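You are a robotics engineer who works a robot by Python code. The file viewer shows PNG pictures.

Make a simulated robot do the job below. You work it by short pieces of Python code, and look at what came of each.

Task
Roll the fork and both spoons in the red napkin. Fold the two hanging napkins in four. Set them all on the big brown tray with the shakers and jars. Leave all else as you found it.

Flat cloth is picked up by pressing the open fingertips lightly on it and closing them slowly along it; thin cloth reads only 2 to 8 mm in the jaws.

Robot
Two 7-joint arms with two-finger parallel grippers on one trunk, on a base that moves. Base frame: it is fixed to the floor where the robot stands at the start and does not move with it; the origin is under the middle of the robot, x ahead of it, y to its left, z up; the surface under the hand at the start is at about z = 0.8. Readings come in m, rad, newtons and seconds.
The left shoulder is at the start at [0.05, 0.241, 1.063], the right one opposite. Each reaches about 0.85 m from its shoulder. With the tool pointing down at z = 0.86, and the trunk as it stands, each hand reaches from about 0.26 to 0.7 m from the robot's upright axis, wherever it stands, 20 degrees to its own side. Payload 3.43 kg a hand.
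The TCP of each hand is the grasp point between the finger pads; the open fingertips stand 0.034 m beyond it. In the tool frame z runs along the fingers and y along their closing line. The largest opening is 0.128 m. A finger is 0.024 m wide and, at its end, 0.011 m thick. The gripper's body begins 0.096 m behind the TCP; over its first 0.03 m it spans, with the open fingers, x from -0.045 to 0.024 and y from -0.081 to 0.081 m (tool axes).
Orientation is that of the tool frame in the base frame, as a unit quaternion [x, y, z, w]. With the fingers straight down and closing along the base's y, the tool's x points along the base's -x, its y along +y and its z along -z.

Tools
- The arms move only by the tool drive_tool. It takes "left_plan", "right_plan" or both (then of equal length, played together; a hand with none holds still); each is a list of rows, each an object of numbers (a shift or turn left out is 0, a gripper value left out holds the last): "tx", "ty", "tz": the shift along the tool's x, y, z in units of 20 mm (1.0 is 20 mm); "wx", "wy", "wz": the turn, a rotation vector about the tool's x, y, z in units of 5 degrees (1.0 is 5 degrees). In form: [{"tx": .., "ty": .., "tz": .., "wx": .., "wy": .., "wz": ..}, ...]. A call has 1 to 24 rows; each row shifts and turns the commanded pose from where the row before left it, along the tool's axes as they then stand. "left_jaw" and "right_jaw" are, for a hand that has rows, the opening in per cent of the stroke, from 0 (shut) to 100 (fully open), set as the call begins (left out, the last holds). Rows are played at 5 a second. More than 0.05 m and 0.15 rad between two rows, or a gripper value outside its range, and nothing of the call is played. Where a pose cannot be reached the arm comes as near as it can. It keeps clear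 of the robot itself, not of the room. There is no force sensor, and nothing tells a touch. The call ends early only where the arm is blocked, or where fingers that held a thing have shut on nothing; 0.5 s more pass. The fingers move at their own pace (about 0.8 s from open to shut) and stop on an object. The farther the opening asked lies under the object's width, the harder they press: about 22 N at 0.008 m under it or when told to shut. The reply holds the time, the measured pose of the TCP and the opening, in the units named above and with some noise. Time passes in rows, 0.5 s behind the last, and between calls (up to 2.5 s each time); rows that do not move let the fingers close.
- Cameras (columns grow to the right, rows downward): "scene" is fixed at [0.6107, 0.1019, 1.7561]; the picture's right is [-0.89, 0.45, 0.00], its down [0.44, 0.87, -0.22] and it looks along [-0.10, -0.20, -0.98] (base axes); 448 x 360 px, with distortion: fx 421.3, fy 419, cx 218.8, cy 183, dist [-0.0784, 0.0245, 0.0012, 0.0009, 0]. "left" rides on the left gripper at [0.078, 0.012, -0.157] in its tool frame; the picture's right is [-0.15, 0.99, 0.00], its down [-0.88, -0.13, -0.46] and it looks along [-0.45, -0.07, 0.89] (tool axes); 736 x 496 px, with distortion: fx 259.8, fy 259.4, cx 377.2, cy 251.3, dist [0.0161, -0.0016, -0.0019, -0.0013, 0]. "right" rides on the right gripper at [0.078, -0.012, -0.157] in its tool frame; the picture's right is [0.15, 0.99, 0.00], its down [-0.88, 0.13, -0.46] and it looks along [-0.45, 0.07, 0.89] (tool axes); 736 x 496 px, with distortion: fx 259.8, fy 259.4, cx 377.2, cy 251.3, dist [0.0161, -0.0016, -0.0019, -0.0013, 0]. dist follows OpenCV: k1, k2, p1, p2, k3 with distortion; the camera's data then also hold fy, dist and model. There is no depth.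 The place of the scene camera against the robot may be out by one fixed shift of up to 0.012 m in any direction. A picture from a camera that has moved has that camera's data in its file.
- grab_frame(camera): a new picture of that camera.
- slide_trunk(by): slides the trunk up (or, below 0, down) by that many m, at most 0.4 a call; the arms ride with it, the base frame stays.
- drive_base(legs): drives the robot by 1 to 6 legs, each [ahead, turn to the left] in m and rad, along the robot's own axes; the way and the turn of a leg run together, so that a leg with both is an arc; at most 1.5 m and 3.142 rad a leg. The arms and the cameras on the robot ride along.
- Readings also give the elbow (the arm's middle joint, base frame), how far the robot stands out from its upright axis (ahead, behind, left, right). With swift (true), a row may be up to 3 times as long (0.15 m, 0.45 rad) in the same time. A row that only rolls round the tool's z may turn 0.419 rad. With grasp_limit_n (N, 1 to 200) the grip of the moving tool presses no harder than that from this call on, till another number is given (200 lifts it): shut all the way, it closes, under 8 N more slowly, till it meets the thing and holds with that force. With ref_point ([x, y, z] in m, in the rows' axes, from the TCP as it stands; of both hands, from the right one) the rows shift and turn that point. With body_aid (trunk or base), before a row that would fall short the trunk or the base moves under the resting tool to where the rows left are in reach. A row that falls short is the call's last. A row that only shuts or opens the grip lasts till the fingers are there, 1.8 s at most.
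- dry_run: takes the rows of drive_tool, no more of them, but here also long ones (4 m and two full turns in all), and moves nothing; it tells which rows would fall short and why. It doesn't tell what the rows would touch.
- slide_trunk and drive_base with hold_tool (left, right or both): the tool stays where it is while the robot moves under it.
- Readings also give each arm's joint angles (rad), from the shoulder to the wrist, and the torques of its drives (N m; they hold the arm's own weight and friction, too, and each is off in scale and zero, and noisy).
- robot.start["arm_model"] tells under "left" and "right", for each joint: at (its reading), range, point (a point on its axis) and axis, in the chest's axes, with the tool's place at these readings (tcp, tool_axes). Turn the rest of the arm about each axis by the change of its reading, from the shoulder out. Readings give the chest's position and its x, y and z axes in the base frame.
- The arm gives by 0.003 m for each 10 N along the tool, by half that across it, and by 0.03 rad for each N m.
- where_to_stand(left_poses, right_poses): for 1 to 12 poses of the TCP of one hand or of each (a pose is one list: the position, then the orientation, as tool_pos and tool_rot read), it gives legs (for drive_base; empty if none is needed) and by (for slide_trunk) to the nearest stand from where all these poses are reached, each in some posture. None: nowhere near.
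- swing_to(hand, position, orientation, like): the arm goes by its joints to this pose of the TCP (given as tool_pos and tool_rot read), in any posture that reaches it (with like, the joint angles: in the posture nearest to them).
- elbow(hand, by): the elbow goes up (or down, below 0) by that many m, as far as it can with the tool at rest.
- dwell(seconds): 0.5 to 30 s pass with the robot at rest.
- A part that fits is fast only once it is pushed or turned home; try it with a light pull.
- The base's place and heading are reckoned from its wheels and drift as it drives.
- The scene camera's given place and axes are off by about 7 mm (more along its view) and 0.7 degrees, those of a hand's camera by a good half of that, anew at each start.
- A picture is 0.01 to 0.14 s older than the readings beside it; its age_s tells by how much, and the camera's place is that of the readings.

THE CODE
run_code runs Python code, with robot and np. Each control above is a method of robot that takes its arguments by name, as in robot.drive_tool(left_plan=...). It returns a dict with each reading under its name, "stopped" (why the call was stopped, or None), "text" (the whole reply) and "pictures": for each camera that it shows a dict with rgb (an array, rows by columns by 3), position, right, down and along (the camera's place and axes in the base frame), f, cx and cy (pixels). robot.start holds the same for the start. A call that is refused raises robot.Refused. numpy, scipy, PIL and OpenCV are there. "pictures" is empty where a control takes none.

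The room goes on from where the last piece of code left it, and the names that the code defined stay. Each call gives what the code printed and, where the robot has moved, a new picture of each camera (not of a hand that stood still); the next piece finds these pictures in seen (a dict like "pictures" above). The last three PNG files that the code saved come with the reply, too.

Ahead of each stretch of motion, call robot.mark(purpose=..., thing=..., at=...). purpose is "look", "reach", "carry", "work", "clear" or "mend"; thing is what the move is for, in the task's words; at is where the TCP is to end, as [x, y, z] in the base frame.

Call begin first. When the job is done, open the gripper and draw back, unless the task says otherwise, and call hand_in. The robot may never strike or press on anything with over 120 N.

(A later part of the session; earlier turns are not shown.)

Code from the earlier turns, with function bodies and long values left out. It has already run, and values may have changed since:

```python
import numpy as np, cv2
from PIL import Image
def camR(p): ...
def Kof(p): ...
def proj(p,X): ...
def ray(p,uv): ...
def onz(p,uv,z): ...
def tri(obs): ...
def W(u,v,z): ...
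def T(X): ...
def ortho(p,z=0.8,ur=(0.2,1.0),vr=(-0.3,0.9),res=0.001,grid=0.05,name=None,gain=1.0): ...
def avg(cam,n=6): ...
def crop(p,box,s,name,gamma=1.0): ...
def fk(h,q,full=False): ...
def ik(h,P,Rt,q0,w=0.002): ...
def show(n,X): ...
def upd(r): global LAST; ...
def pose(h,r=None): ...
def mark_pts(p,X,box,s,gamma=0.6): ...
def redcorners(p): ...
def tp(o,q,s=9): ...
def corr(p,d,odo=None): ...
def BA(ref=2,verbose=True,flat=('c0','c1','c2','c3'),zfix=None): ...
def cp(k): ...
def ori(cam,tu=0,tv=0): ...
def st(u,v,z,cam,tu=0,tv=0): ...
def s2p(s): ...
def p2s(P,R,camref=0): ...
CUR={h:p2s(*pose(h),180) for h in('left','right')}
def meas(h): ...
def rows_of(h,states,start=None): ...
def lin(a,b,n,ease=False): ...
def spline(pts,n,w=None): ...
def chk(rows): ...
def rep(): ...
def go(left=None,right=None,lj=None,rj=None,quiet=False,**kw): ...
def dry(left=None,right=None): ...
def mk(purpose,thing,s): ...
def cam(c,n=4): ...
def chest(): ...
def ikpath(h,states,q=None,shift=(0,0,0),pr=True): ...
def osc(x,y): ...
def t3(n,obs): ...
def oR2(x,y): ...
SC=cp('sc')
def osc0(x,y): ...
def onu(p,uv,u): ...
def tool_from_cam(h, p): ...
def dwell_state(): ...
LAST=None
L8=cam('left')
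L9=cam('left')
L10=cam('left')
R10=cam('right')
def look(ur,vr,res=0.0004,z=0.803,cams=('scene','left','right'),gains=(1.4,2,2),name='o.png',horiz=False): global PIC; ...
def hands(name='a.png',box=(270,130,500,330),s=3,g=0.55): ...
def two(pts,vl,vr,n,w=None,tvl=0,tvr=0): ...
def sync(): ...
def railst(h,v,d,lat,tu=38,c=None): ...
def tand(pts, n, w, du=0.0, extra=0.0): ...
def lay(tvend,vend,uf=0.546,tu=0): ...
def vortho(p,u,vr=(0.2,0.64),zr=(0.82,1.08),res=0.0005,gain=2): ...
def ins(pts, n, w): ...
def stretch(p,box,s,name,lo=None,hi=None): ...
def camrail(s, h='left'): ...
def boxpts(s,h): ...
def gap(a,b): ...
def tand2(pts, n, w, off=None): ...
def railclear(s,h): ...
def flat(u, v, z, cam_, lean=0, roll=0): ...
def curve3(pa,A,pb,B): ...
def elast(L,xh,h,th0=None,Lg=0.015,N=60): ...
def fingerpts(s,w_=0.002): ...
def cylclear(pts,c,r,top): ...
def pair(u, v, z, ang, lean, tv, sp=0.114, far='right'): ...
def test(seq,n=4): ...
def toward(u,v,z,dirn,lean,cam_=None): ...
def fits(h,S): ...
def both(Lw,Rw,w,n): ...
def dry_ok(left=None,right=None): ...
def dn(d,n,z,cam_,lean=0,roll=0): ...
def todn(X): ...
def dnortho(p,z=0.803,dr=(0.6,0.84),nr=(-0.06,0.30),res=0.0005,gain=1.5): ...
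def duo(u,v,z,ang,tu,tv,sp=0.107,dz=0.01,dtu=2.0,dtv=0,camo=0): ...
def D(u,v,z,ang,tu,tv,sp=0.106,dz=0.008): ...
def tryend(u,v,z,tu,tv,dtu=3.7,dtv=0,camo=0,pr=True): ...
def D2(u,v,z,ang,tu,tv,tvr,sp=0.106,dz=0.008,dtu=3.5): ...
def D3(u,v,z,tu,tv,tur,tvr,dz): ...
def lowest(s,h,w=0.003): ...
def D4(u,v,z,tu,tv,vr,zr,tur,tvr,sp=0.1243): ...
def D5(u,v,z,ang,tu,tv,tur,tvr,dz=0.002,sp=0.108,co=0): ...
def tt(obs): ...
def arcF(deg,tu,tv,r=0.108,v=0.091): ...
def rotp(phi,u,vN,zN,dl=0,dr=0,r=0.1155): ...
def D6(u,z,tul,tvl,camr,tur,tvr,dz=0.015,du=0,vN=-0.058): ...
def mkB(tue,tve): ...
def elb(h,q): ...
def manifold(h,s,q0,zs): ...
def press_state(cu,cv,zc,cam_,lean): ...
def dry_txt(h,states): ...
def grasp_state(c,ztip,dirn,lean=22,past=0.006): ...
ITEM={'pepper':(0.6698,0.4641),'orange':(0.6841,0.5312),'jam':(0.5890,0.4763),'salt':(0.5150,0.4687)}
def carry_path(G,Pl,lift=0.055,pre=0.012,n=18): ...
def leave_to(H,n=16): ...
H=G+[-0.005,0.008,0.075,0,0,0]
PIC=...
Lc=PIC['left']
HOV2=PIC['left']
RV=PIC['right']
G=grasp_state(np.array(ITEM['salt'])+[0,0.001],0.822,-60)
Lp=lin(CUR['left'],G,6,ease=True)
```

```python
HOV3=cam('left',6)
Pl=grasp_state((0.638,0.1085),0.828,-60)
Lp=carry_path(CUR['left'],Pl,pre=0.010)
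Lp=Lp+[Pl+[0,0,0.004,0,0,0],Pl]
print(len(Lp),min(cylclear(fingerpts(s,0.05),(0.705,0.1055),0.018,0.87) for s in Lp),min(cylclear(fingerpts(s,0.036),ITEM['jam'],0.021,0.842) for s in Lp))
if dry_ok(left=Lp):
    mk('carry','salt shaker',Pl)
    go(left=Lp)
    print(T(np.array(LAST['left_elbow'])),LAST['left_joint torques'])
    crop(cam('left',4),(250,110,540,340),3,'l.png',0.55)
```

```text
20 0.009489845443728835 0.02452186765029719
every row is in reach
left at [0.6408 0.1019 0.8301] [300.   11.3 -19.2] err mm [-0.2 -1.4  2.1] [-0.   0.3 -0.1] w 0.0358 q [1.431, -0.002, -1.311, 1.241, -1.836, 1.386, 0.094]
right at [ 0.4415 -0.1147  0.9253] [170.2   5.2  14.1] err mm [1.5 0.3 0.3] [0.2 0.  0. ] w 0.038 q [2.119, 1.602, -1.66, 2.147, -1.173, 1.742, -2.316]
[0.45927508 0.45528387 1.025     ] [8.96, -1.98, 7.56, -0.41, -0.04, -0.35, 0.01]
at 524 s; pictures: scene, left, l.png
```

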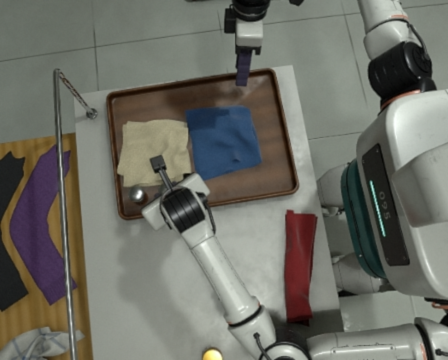

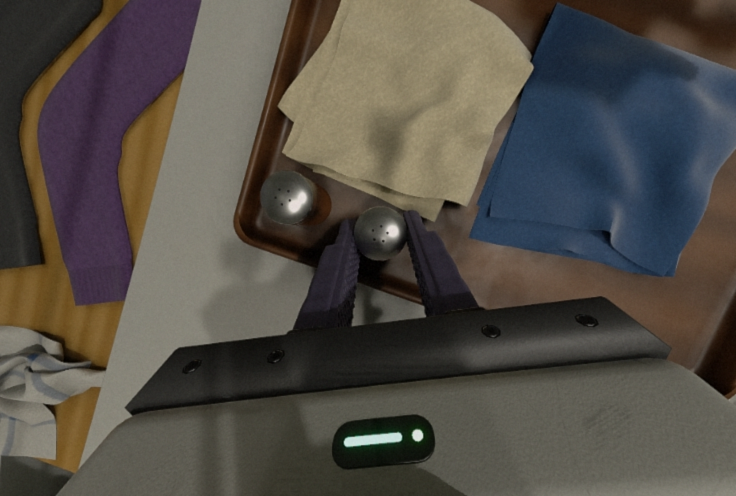

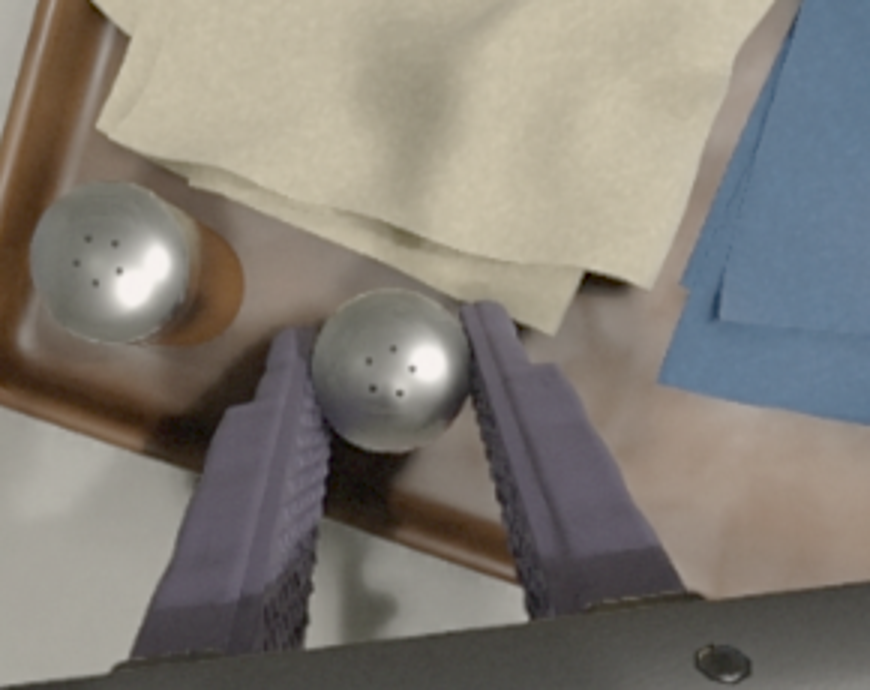

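```python
def axis_from(p,pb,pt,zb=0.80):
    B=T(onz(p,pb,zb));best=min(((np.linalg.norm(T(onz(p,pt,z))[:2]-B[:2]),z) for z in np.arange(0.82,1.05,0.002)));return B.round(3),round(best[1],3),round(best[0],4)
print('green',axis_from(HOV2,(152,311),(68,339)),T(onz(HOV3,(75,342),0.80)).round(3))
print('tube',axis_from(HOV2,(205,331),(124,376)),T(onz(HOV3,(142,368),0.80)).round(3))
print('orange b',axis_from(HOV2,(140,349),(57,390)))
for px in((560+480/3,20+632/3),(560+415/3,20+715/3),(560+355/3,20+790/3)): print(T(onz(RV,px,0.80)).round(3))
print('jam',tt([(HOV2,(315,207)),(HOV3,(279,206))]),'orange',tt([(HOV2,(210,227)),(HOV3,(131,233))]))
crop(HOV2,(0,180,300,496),3,'a.png',0.6);crop(HOV3,(0,180,300,496),3,'b.png',0.6)
```

```text
green (array([0.75 , 0.671, 0.8  ]), np.float64(0.884), np.float64(0.0014)) [0.748 0.67  0.8  ]
tube (array([0.679, 0.671, 0.8  ]), np.float64(0.898), np.float64(0.0008)) [0.68  0.671 0.8  ]
orange b (array([0.751, 0.724, 0.8  ]), np.float64(0.882), np.float64(0.0017))
[0.612 0.676 0.8  ]
[0.682 0.677 0.8  ]
[0.755 0.676 0.8  ]
jam (array([0.5866, 0.4779, 0.8382]), [0.0003, 0.0003]) orange (array([0.6808, 0.534 , 0.8438]), [0.0, 0.0])
at 524 s; pictures: a.png, b.png
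```

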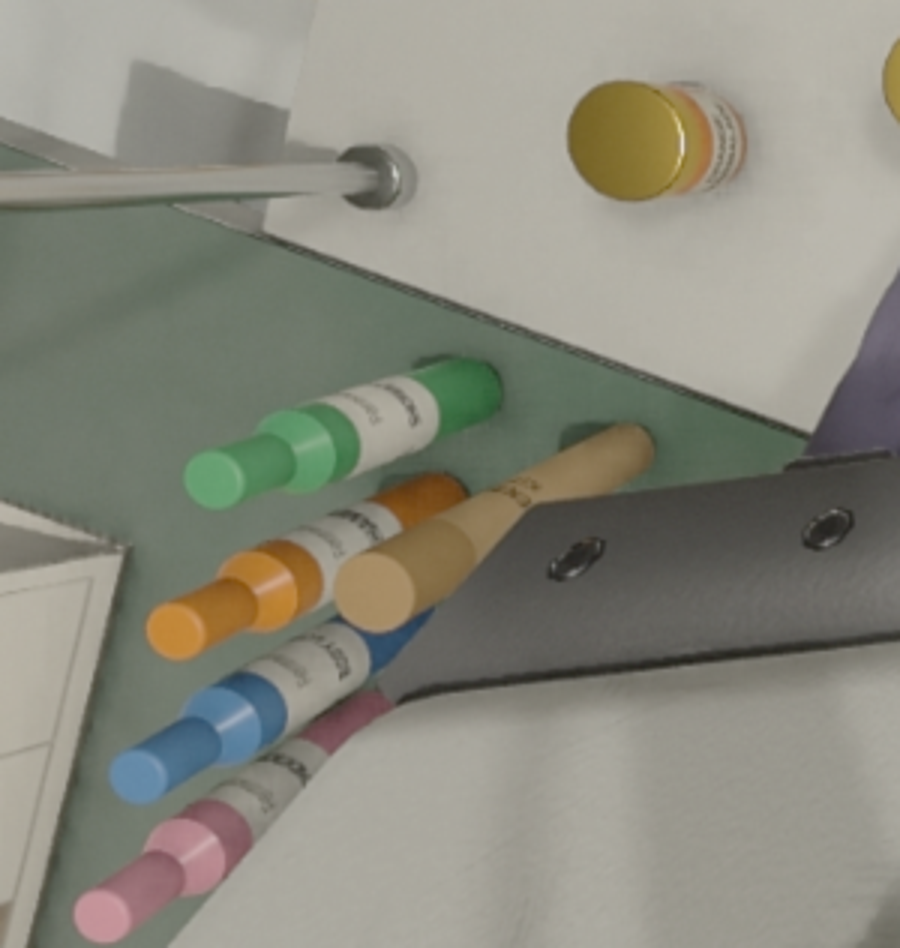

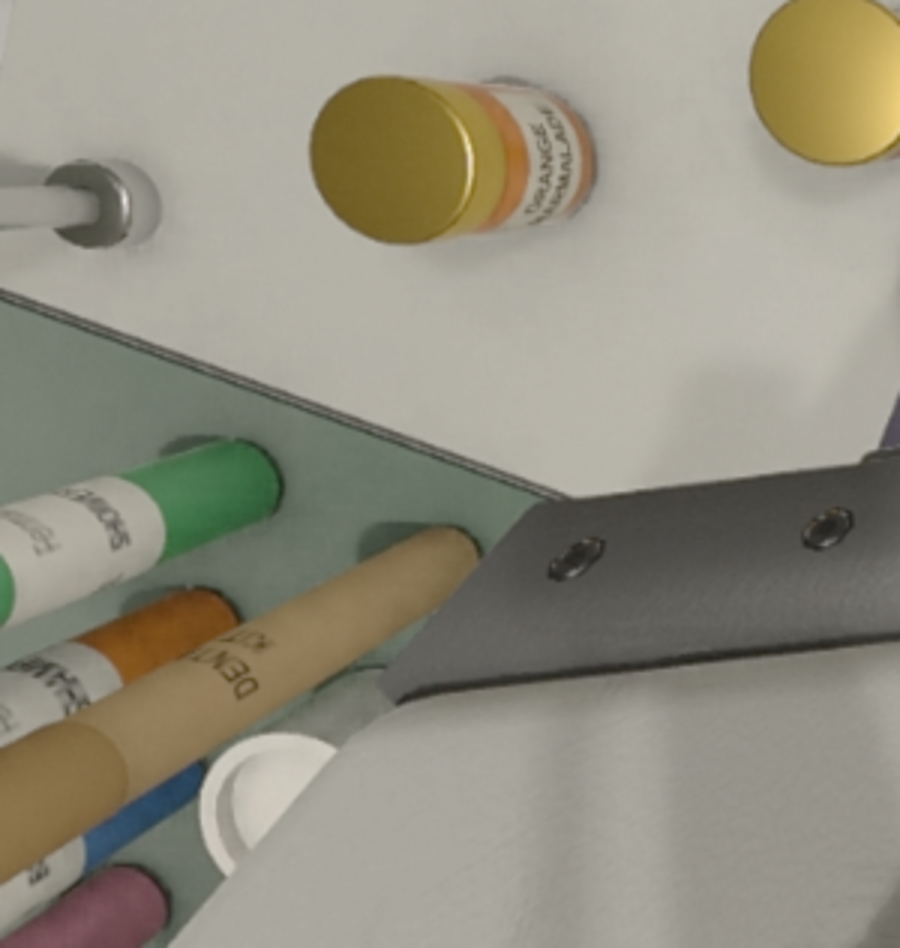

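```python
ITEM['orange']=(0.6845,0.5345)
OB=[((0.68,0.671),0.013,0.905),((0.61,0.674),0.013,0.905),((0.75,0.671),0.015,0.89),((0.805,0.60),0.006,1.05)]
for dirn in(-60,-40,-20,0):
    G=grasp_state(ITEM['orange'],0.811,dirn);pts=np.array([T(p) for p in boxpts(G,'left')])
    print(dirn,[round(cylclear(pts,*o),3) for o in OB],round(railclear(G+[0,0,0.06,0,0,0],'left'),3),round(camrail(G+[0,0,0.06,0,0,0]),3))
p=cam('left',6);Image.fromarray(ortho(p,z=0.806,ur=(0.44,0.72),vr=(0.02,0.18),res=0.0003,grid=0.02,gain=2.2)).save('o.png')
```

```text
-60 [0.028, 0.062, 0.037, 0.052] 0.057 0.101
-40 [0.013, 0.053, 0.063, 0.072] 0.08 0.095
-20 [0.038, 0.031, 0.08, 0.094] 0.092 0.092
0 [0.058, 0.047, 0.097, 0.101] 0.093 0.093
at 524 s; pictures: o.png
```

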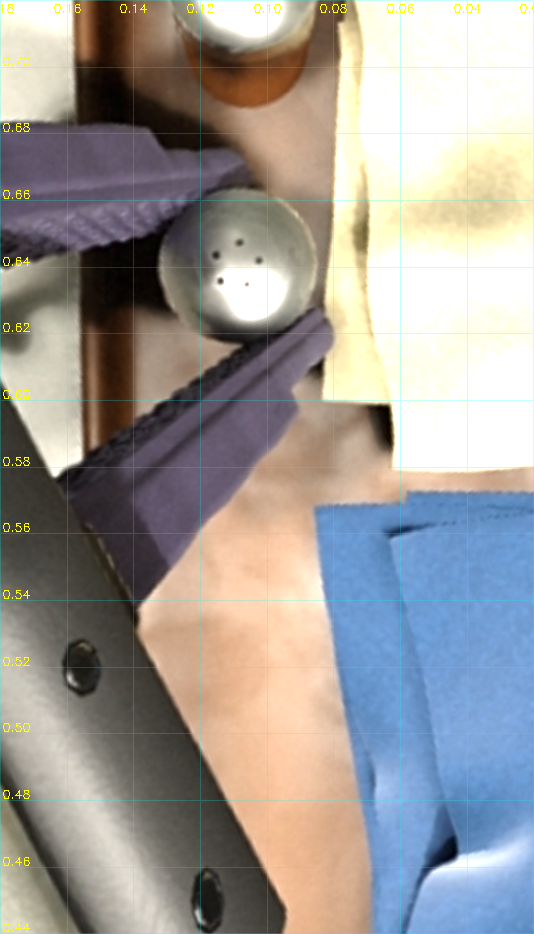

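```python
G=grasp_state(np.array(ITEM['orange'])+[0.0,0.001],0.811,-10)
H=G+[-0.008,0.0,0.06,0,0,0]
Lp=leave_to(H,17)
ON=[((0.705,0.1055),0.018,0.87),((0.638,0.107),0.018,0.87)]
print(len(Lp),[round(min(cylclear(fingerpts(s,0.05),*o) for s in Lp),4) for o in ON],min(railclear(s,'left') for s in Lp),min(camrail(s) for s in Lp))
print([round(min(cylclear(np.array([T(p) for p in boxpts(s,'left')]),*o) for s in Lp+[G]),3) for o in OB])
if dry_ok(left=Lp+[G]):
    mk('clear','salt shaker',Lp[3])
    go(left=[CUR['left']],lj=50,quiet=True)
    go(left=Lp[:4],quiet=True)
    mk('reach','orange jar',G)
    go(left=Lp[4:],lj=62)
    print(T(np.array(LAST['left_elbow'])))
    PIC={c:cam(c,6) for c in('scene','left','right')}
    crop(PIC['left'],(250,90,540,340),4,'l.png',0.55)
    crop(PIC['scene'],(90,50,330,360),3,'s.png',0.7)
```

```text
17 [0.0118, 0.0172] 0.0991253225806608 0.0991253225806608
[0.049, 0.033, 0.087, 0.097]
every row is in reach
left at [0.6831 0.5335 0.8728] [349.8  21.6  -3.8] err mm [ 0.7 -1.   1.8] [-0.2 -0.1  0.1] w 0.0617 q [1.398, 0.929, -1.14, 1.642, -1.827, 1.525, 0.436]
right at [ 0.4415 -0.1149  0.9251] [170.2   5.2  14.1] err mm [1.5 0.1 0.1] [0.2 0.  0. ] w 0.038 q [2.119, 1.602, -1.66, 2.147, -1.173, 1.742, -2.316]
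[0.34362278 0.70963116 1.037     ]
at 529 s; pictures: scene, left, l.png, s.png
```

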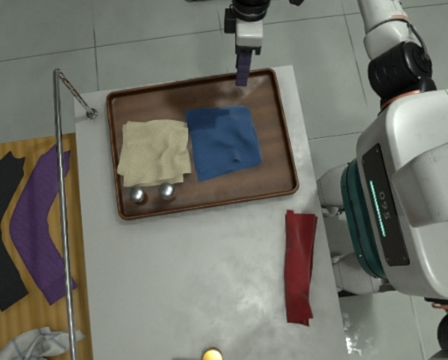

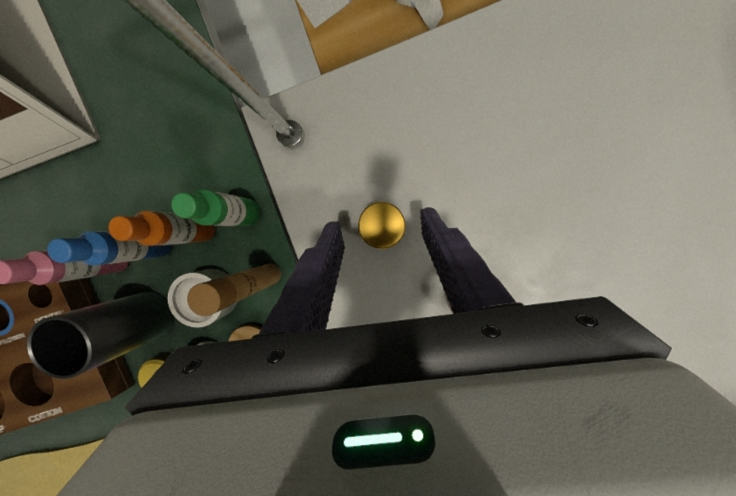

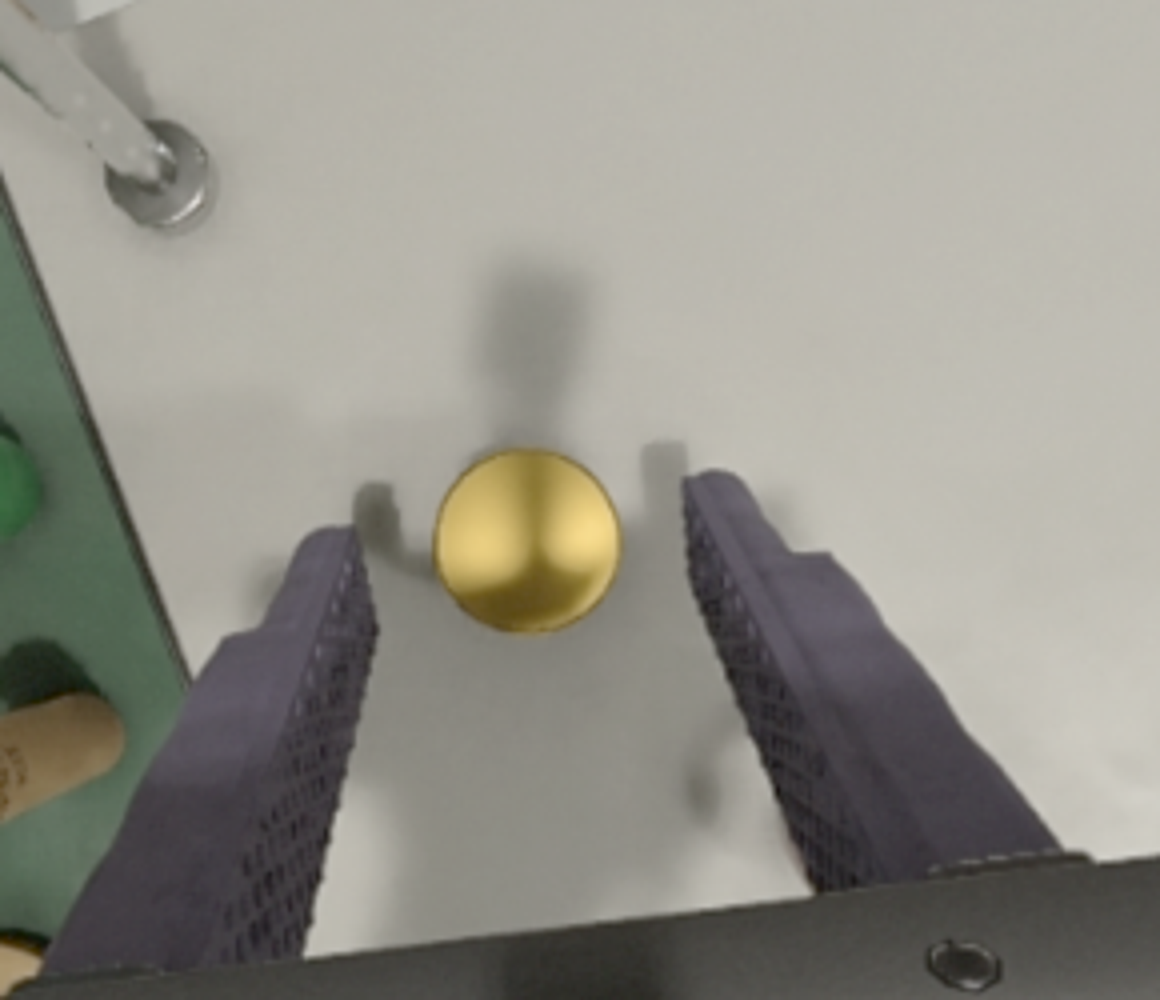

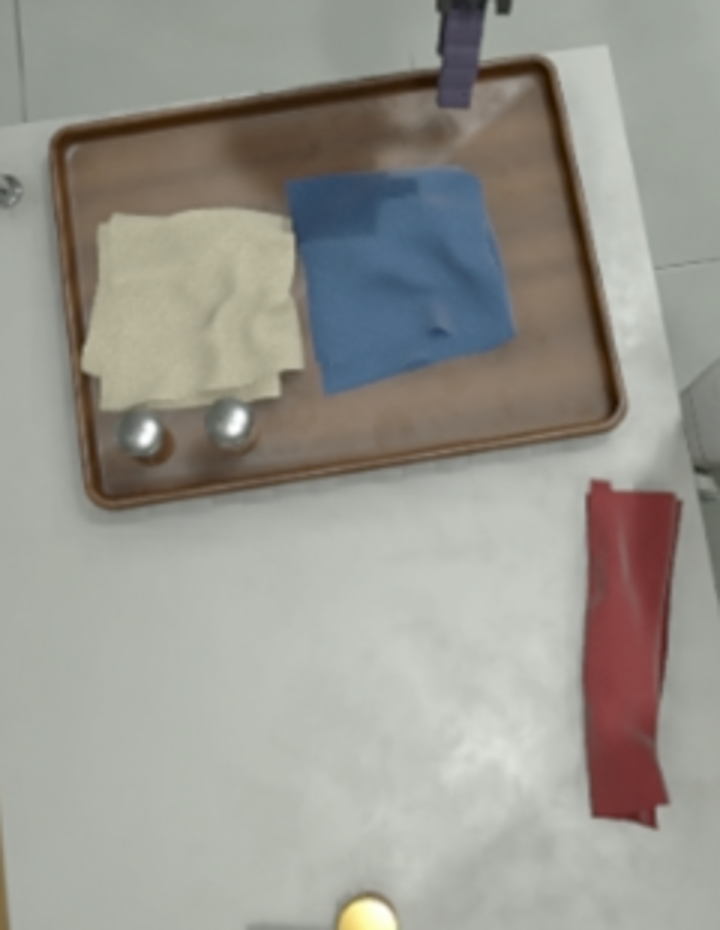

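```python
X=T(onz(PIC['left'],(382,225.3),0.842));print(X.round(4),tt([(PIC['left'],(382,225.3)),(HOV2,(210,227)),(HOV3,(131,233))]))
G=grasp_state(X[:2]+[-0.0003,0.0015],0.811,-10)
Lp=lin(CUR['left'],G,5,ease=True)
if dry_ok(left=Lp):
    mk('reach','orange jar',G)
    go(left=Lp,lj=58)
    print(T(np.array(LAST['left_elbow'])))
    crop(cam('left',4),(270,130,500,340),3,'l0.png',0.55)
    go(left=[G],lj=0,grasp_limit_n=14)
    crop(cam('left',4),(270,130,500,340),3,'l.png',0.55)
```

```text
[0.6841 0.5348 0.842 ] (array([0.684 , 0.5351, 0.84  ]), [0.0003, 0.0005, 0.0004])
every row is in reach
left at [0.6897 0.534  0.8126] [349.8  21.4  -3.8] err mm [ 0.  -1.3  1.6] [-0.2 -0.2  0. ] w 0.0577 q [1.288, 0.929, -1.176, 1.628, -1.895, 1.4, 0.435]
right at [ 0.4415 -0.1147  0.9252] [170.2   5.2  14.1] err mm [1.5 0.3 0.2] [0.2 0.  0. ] w 0.038 q [2.119, 1.602, -1.66, 2.147, -1.173, 1.742, -2.316]
[0.33951333 0.70929592 1.015     ]
left at [0.6899 0.5341 0.8125] [349.8  21.4  -3.8] err mm [ 0.2 -1.2  1.5] [-0.2 -0.2  0. ] w 0.0418 q [1.288, 0.929, -1.176, 1.628, -1.895, 1.4, 0.433]
right at [ 0.4415 -0.1148  0.9252] [170.2   5.2  14.1] err mm [1.5 0.2 0.2] [0.2 0.  0. ] w 0.038 q [2.119, 1.602, -1.66, 2.147, -1.173, 1.742, -2.316]
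at 532 s; pictures: scene, left, l0.png, l.png
```

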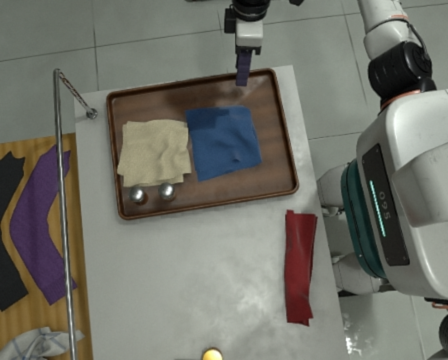

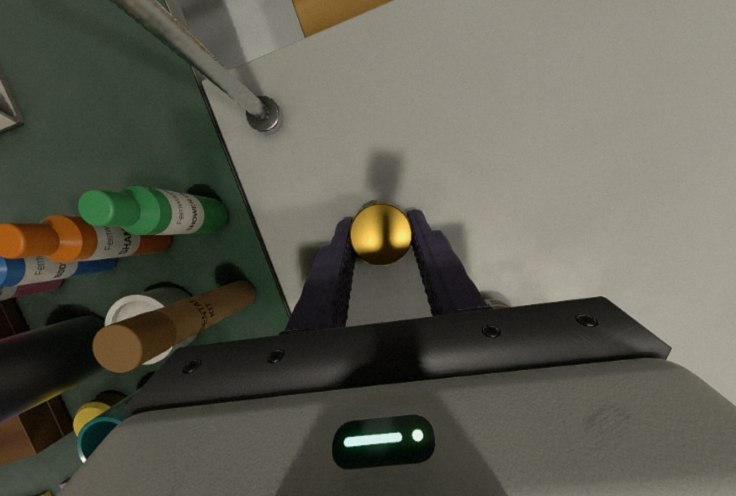

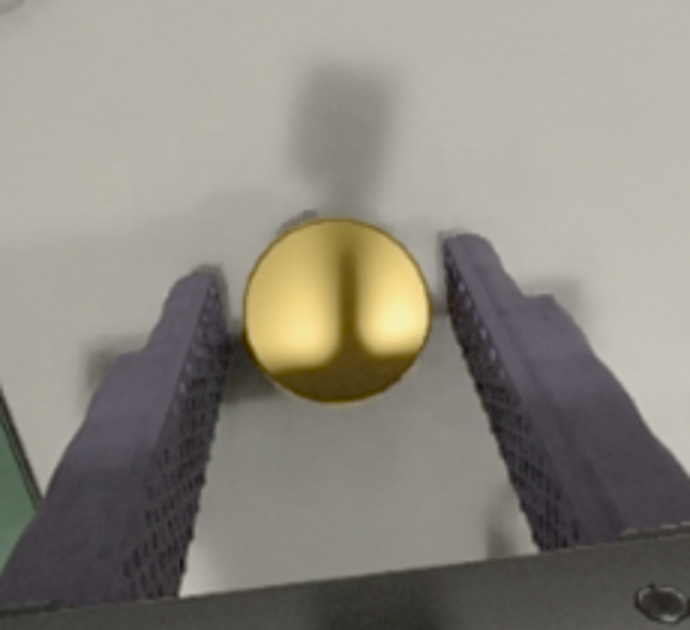

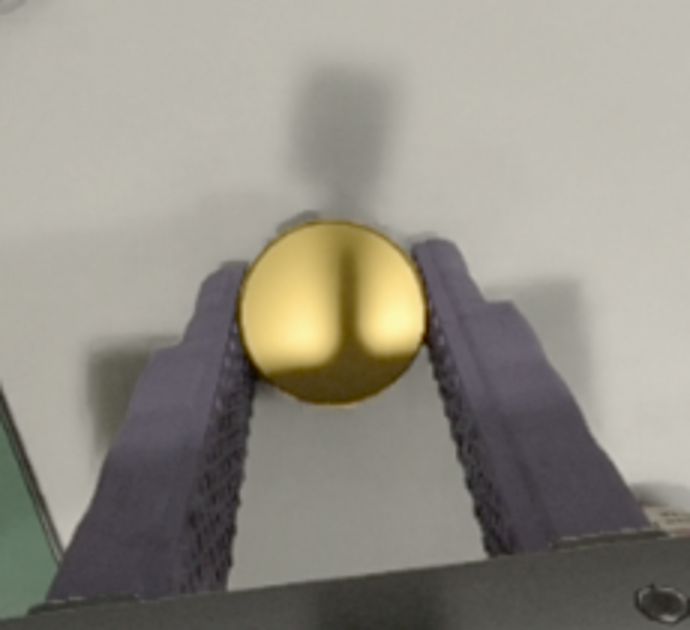

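```python
def upright(path,lean=22):
    return [toward(s[0],s[1],s[2],s[3]-360,lean,s[3]) for s in path]
Pl=grasp_state((0.563,0.111),0.817,-85)
Lp=upright(carry_path(CUR['left'],Pl,pre=0.012,n=20))
print(len(Lp),[round(min(cylclear(fingerpts(s,0.054),*o) for s in Lp+[Pl]),4) for o in ON],min(cylclear(fingerpts(s,0.042),ITEM['jam'],0.021,0.842) for s in Lp))
print(np.round(np.array(Lp)[-7:,:3],3).tolist())
if dry_ok(left=Lp+[Pl]):
    mk('carry','orange jar',Pl)
    go(left=Lp)
    print(T(np.array(LAST['left_elbow'])))
    p=cam('left',6);Image.fromarray(ortho(p,z=0.806,ur=(0.44,0.68),vr=(0.02,0.18),res=0.0003,grid=0.02,gain=2.2)).save('o.png')
    crop(cam('right',6),(440,150,620,340),5,'r.png',0.6)
```

```text
20 [0.0764, 0.0099] 0.04848515942955694
[[0.582, 0.168, 0.866], [0.576, 0.147, 0.865], [0.569, 0.126, 0.86], [0.564, 0.111, 0.852], [0.564, 0.106, 0.844], [0.564, 0.105, 0.837], [0.564, 0.105, 0.829]]
every row is in reach
left at [0.5631 0.1042 0.8295] [275.    2.  -22.1] err mm [-0.5 -0.9  0.5] [ 0.   0.1 -0.2] w 0.0418 q [1.395, 0.086, -1.3, 1.463, -1.707, 1.422, -0.187]
right at [ 0.4416 -0.1148  0.9252] [170.2   5.2  14.1] err mm [1.6 0.2 0.2] [0.2 0.  0. ] w 0.038 q [2.119, 1.604, -1.662, 2.149, -1.173, 1.74, -2.316]
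[0.45756962 0.48215562 1.015     ]
at 536 s; pictures: scene, left, o.png, r.png
```

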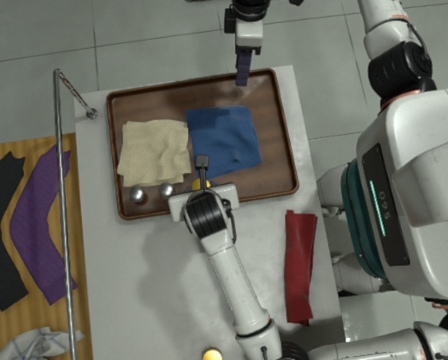

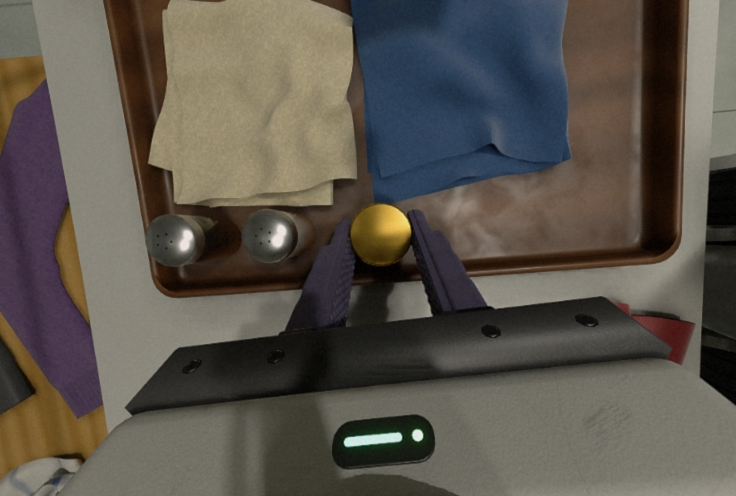

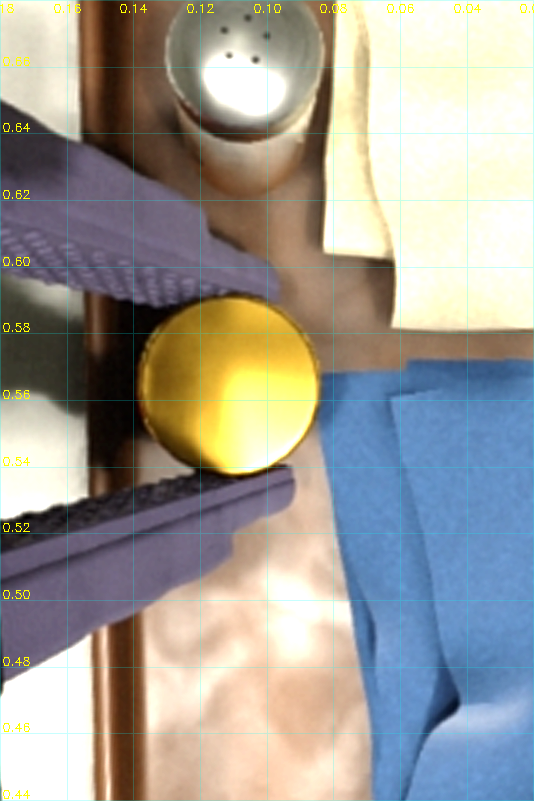

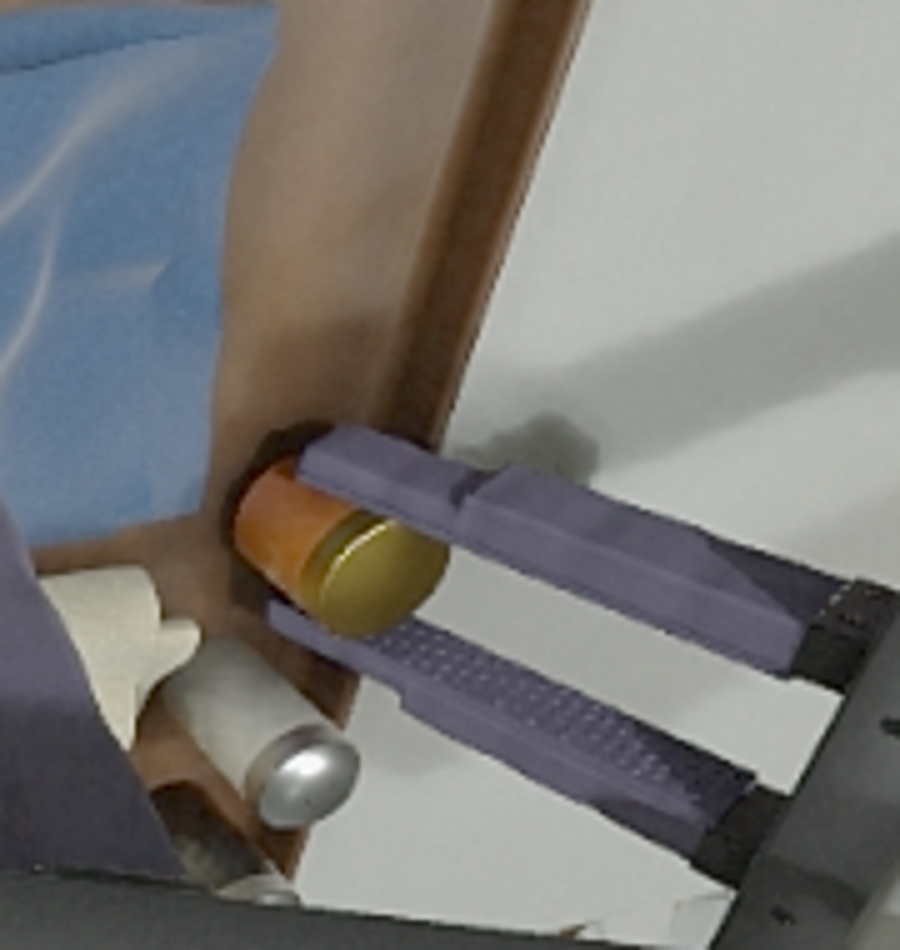

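```python
Pl=grasp_state((0.563,0.1098),0.8168,-85)
go(left=lin(CUR['left'],Pl,3,ease=True))
print(LAST['left_joint torques'])
crop(cam('left',4),(270,130,500,340),3,'l.png',0.55)
```

```text
left at [0.5638 0.1026 0.8184] [275.    2.  -22.1] err mm [ 0.3 -1.2  1.6] [ 0.   0.1 -0.2] w 0.0418 q [1.377, 0.084, -1.312, 1.457, -1.723, 1.405, -0.192]
right at [ 0.4415 -0.1148  0.9253] [170.2   5.2  14.1] err mm [1.5 0.2 0.3] [0.2 0.  0. ] w 0.038 q [2.119, 1.604, -1.662, 2.149, -1.173, 1.74, -2.316]
[8.68, -1.49, 7.81, -0.19, 0.18, -0.34, 0.1]
at 537 s; pictures: scene, left, l.png
```

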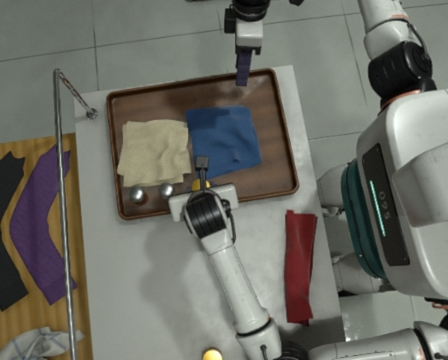

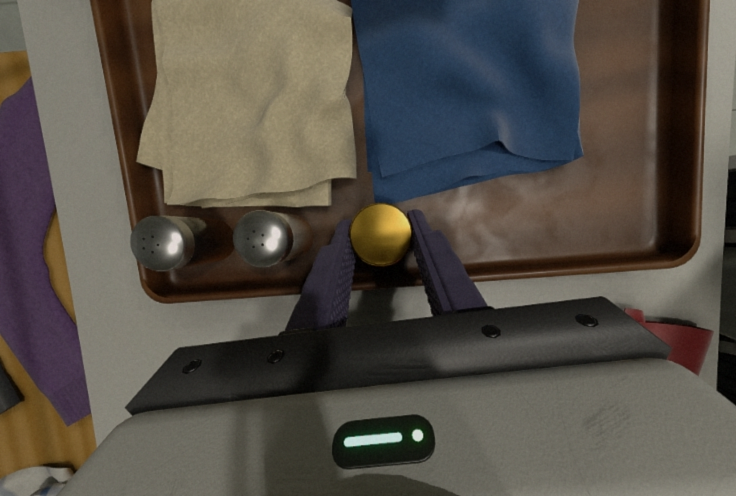

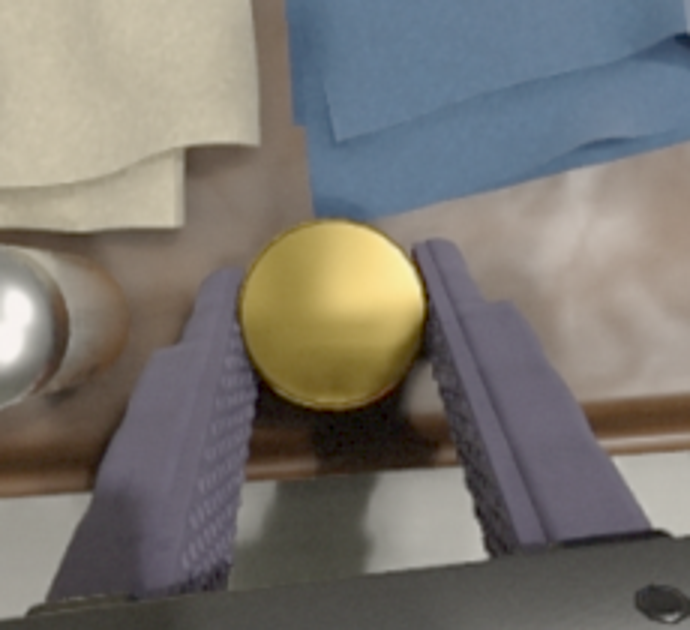

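```python
ITEM['jam']=(0.5872,0.4780)
G=grasp_state(np.array(ITEM['jam'])+[0.0,0.0012],0.811,-85)
H=G+[0,0.004,0.058,0,0,0]
Lp=leave_to(H,15)
ON.append(((0.5635,0.1088),0.021,0.847))
print(len(Lp),[round(min(cylclear(fingerpts(s,0.054),*o) for s in Lp),4) for o in ON],min(cylclear(fingerpts(s,0.06),ITEM['jam'],0.021,0.842) for s in Lp))
print([round(min(cylclear(np.array([T(p) for p in boxpts(s,'left')]),*o) for s in Lp+[G]),3) for o in OB])
if dry_ok(left=Lp+[G]):
    mk('clear','orange jar',Lp[3])
    go(left=[CUR['left']],lj=54,quiet=True)
    go(left=Lp[:4],quiet=True)
    mk('reach','red jam jar',G)
    go(left=Lp[4:],lj=60)
    print(T(np.array(LAST['left_elbow'])))
    PIC={c:cam(c,6) for c in('scene','left','right')}
    crop(PIC['left'],(250,90,540,340),4,'l.png',0.55)
```

```text
15 [0.0781, 0.0131, 0.0166] 0.03063999110188914
[0.088, 0.093, 0.122, 0.14]
every row is in reach
left at [0.588  0.4763 0.8704] [274.9   2.  -22. ] err mm [ 0.3 -0.9  1.4] [-0.1  0.1 -0.1] w 0.0598 q [1.309, 0.967, -1.026, 1.641, -1.405, 1.655, -0.846]
right at [ 0.4415 -0.1148  0.9252] [170.2   5.2  14.1] err mm [1.5 0.2 0.2] [0.2 0.  0. ] w 0.038 q [2.119, 1.604, -1.662, 2.149, -1.173, 1.74, -2.316]
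[0.33062394 0.71684434 1.025     ]
at 542 s; pictures: scene, left, l.png
```

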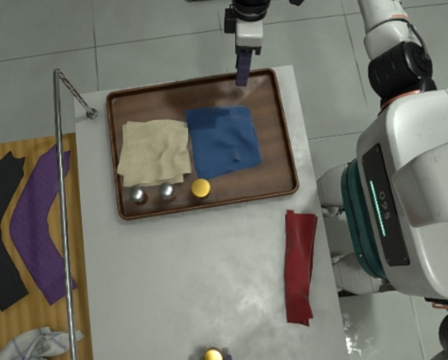

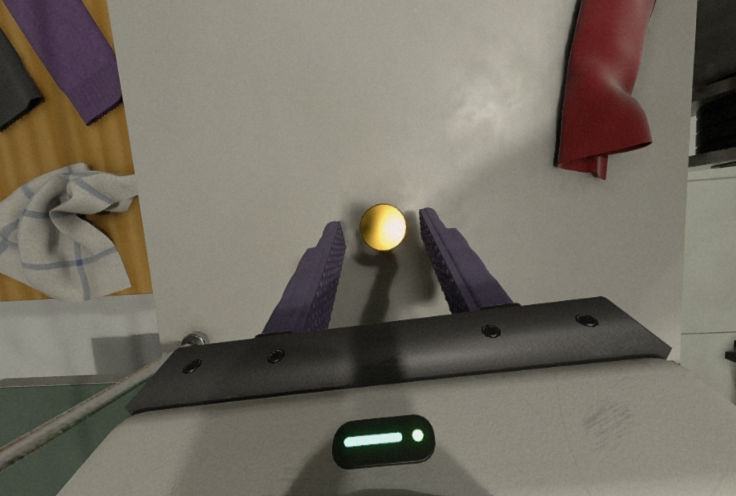

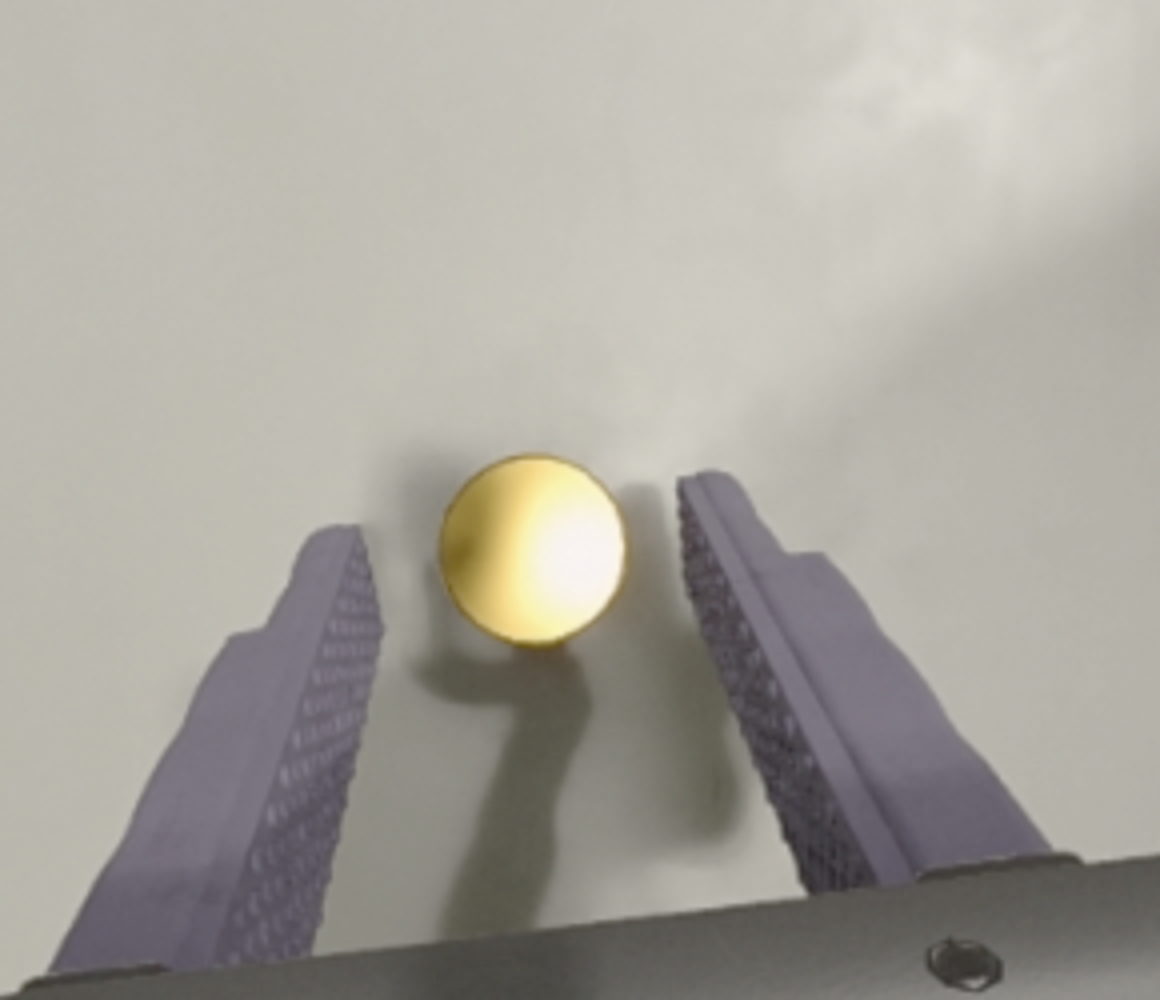

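```python
X=T(onz(PIC['left'],(250+533/4,90+550/4),0.841));print(X.round(4))
G=grasp_state(X[:2]+[0,0.001],0.811,-85)
Lp=lin(CUR['left'],G,5,ease=True)
assert dry_ok(left=Lp)
mk('reach','red jam jar',G)
go(left=Lp,quiet=True)
go(left=[G],lj=0,grasp_limit_n=14)
assert 0.038<LAST['left_width']<0.045
Pl=grasp_state((0.492,0.1065),0.8168,-85)
Lp=carry_path(CUR['left'],Pl,pre=0.010,n=17)+[Pl+[0,0,0.004,0,0,0],Pl]
print(len(Lp),[round(min(cylclear(fingerpts(s,0.054),*o) for s in Lp),4) for o in ON])
if dry_ok(left=Lp):
    mk('carry','red jam jar',Pl)
    go(left=Lp)
    print(T(np.array(LAST['left_elbow'])))
    crop(cam('left',4),(270,130,500,340),3,'l.png',0.55)
```

```text
[0.5866 0.4776 0.841 ]
every row is in reach
left at [0.5875 0.4718 0.8129] [275.    2.1 -21.7] err mm [ 0.4 -0.8  1.9] [-0.   0.2  0.2] w 0.0418 q [1.197, 0.977, -1.061, 1.667, -1.468, 1.536, -0.876]
right at [ 0.4415 -0.1148  0.9252] [170.2   5.2  14.1] err mm [1.5 0.2 0.2] [0.2 0.  0. ] w 0.038 q [2.119, 1.604, -1.662, 2.149, -1.173, 1.74, -2.316]
19 [0.145, 0.0796, 0.0066]
every row is in reach
left at [0.4925 0.099  0.8187] [274.9   2.  -22. ] err mm [ 0.  -1.5  1.9] [-0.1  0.1 -0.1] w 0.0418 q [1.354, 0.115, -1.333, 1.73, -1.775, 1.424, 0.047]
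right at [ 0.4415 -0.1147  0.9253] [170.2   5.2  14.1] err mm [1.5 0.3 0.3] [0.2 0.  0. ] w 0.038 q [2.119, 1.602, -1.66, 2.147, -1.173, 1.742, -2.316]
[0.45433143 0.49172245 1.002     ]
at 549 s; pictures: scene, left, l.png
```

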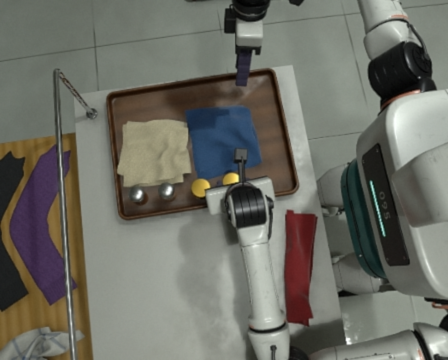

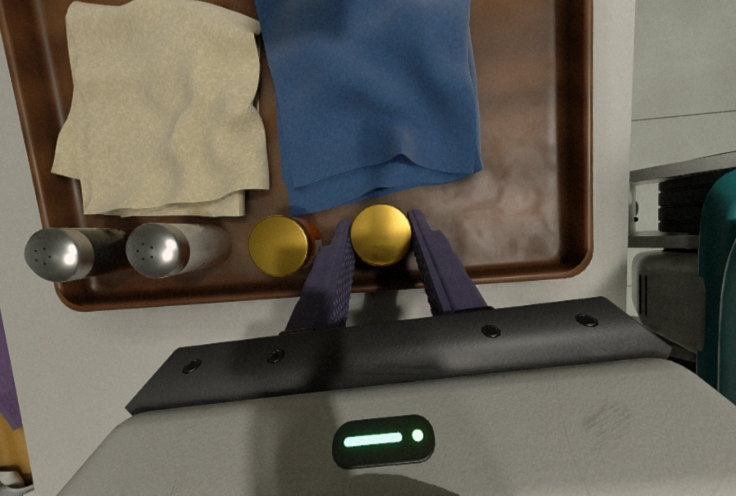

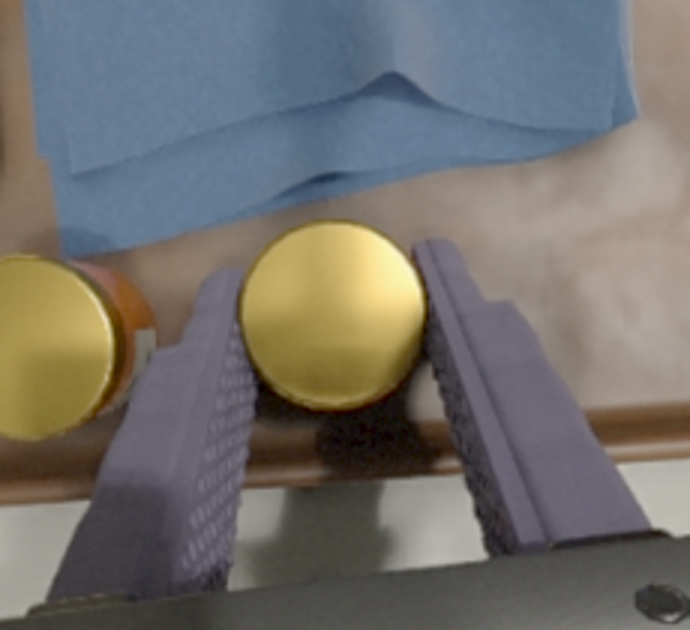

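```python
def ispic(x): return isinstance(x,dict) and 'rgb' in x
names=[]
for k,v in list(globals().items()):
    if ispic(v): names.append((k,v['rgb'].shape[:2],T(np.array(v['position'])).round(2).tolist()))
    elif isinstance(v,dict) and any(ispic(x) for x in v.values()): names.append((k,[c for c in v if ispic(v[c])]))
for n in names: print(n)
import os,glob
print([(f,int(os.path.getmtime(f))%100000) for f in sorted(glob.glob('*.png'),key=os.path.getmtime)])
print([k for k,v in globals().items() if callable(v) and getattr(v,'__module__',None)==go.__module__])
```

```text
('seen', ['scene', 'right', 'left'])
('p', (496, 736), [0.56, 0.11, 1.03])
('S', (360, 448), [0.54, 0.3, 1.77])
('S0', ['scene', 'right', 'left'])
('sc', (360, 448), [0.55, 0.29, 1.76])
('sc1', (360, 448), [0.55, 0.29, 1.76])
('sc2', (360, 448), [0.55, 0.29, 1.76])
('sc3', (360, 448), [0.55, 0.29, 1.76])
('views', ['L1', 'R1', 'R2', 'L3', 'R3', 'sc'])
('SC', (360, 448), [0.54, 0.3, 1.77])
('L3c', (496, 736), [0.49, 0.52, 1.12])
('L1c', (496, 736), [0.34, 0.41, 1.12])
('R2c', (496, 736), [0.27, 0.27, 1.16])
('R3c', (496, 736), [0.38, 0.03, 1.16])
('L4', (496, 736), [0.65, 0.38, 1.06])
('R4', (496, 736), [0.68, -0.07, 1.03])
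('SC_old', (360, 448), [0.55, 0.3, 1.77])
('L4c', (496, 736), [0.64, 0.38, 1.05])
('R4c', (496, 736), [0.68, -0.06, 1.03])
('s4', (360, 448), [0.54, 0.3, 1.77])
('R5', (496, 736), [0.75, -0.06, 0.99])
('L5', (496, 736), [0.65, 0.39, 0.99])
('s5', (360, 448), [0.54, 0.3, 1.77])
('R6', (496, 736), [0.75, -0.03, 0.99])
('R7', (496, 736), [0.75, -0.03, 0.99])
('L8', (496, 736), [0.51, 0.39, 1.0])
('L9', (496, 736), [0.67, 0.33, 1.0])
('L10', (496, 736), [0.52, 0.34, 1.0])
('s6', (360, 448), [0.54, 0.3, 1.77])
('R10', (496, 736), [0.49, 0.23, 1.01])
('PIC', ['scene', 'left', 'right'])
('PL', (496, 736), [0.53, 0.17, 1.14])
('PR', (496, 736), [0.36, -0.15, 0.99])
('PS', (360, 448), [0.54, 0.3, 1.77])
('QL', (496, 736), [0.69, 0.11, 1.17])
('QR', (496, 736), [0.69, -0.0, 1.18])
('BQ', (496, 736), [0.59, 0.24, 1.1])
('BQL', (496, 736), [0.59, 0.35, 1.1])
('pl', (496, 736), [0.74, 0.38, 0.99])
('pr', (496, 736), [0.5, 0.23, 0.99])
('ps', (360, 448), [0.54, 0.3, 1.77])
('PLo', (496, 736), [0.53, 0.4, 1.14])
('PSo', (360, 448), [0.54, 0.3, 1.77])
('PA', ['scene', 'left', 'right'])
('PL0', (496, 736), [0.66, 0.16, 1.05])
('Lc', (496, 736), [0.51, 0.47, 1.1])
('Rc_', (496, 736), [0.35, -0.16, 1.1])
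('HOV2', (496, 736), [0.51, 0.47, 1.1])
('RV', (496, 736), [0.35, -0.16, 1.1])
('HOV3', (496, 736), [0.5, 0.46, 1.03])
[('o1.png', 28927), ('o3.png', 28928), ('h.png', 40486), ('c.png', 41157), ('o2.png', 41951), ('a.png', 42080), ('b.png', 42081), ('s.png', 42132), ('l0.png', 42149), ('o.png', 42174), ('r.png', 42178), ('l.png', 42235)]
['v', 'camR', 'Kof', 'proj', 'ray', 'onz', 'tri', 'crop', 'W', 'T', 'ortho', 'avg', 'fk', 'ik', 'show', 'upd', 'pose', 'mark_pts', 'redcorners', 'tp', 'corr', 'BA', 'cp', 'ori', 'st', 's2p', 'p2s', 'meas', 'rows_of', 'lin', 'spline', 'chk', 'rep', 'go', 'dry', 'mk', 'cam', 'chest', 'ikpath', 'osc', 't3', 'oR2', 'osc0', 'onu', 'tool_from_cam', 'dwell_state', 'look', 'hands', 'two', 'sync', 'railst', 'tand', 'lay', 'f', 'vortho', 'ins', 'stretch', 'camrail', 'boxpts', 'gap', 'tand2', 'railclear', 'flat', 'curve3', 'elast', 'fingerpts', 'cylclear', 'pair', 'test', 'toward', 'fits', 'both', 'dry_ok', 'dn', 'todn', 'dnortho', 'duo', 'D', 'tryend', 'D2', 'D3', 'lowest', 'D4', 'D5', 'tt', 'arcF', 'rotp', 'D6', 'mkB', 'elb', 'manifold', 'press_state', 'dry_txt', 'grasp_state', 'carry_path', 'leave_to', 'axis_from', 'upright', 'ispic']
at 549 s; pictures: none, as the robot has not moved
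```

```python
a=(255*(SC['rgb']/255.)**0.7).astype(np.uint8);b=(255*(cam('scene',6)['rgb']/255.)**0.7).astype(np.uint8)
im=Image.fromarray(np.hstack([a,b]));im.resize((im.width*2,im.height*2),Image.BICUBIC).save('s.png')
ims=[Image.fromarray((255*(x['rgb']/255.)**0.6).astype(np.uint8)) for x in(L10,R10,L8,L9)]
Image.fromarray(np.vstack([np.hstack(ims[:2]),np.hstack(ims[2:])])).save('a.png')
Image.fromarray(np.hstack([ortho(x,z=0.812,ur=(0.28,0.46),vr=(0.15,0.46),res=0.0004,grid=0.02,gain=g) for x,g in((HOV2,1.9),(RV,1.6))])).save('o.png')
```

```text
at 549 s; pictures: s.png, a.png, o.png
```

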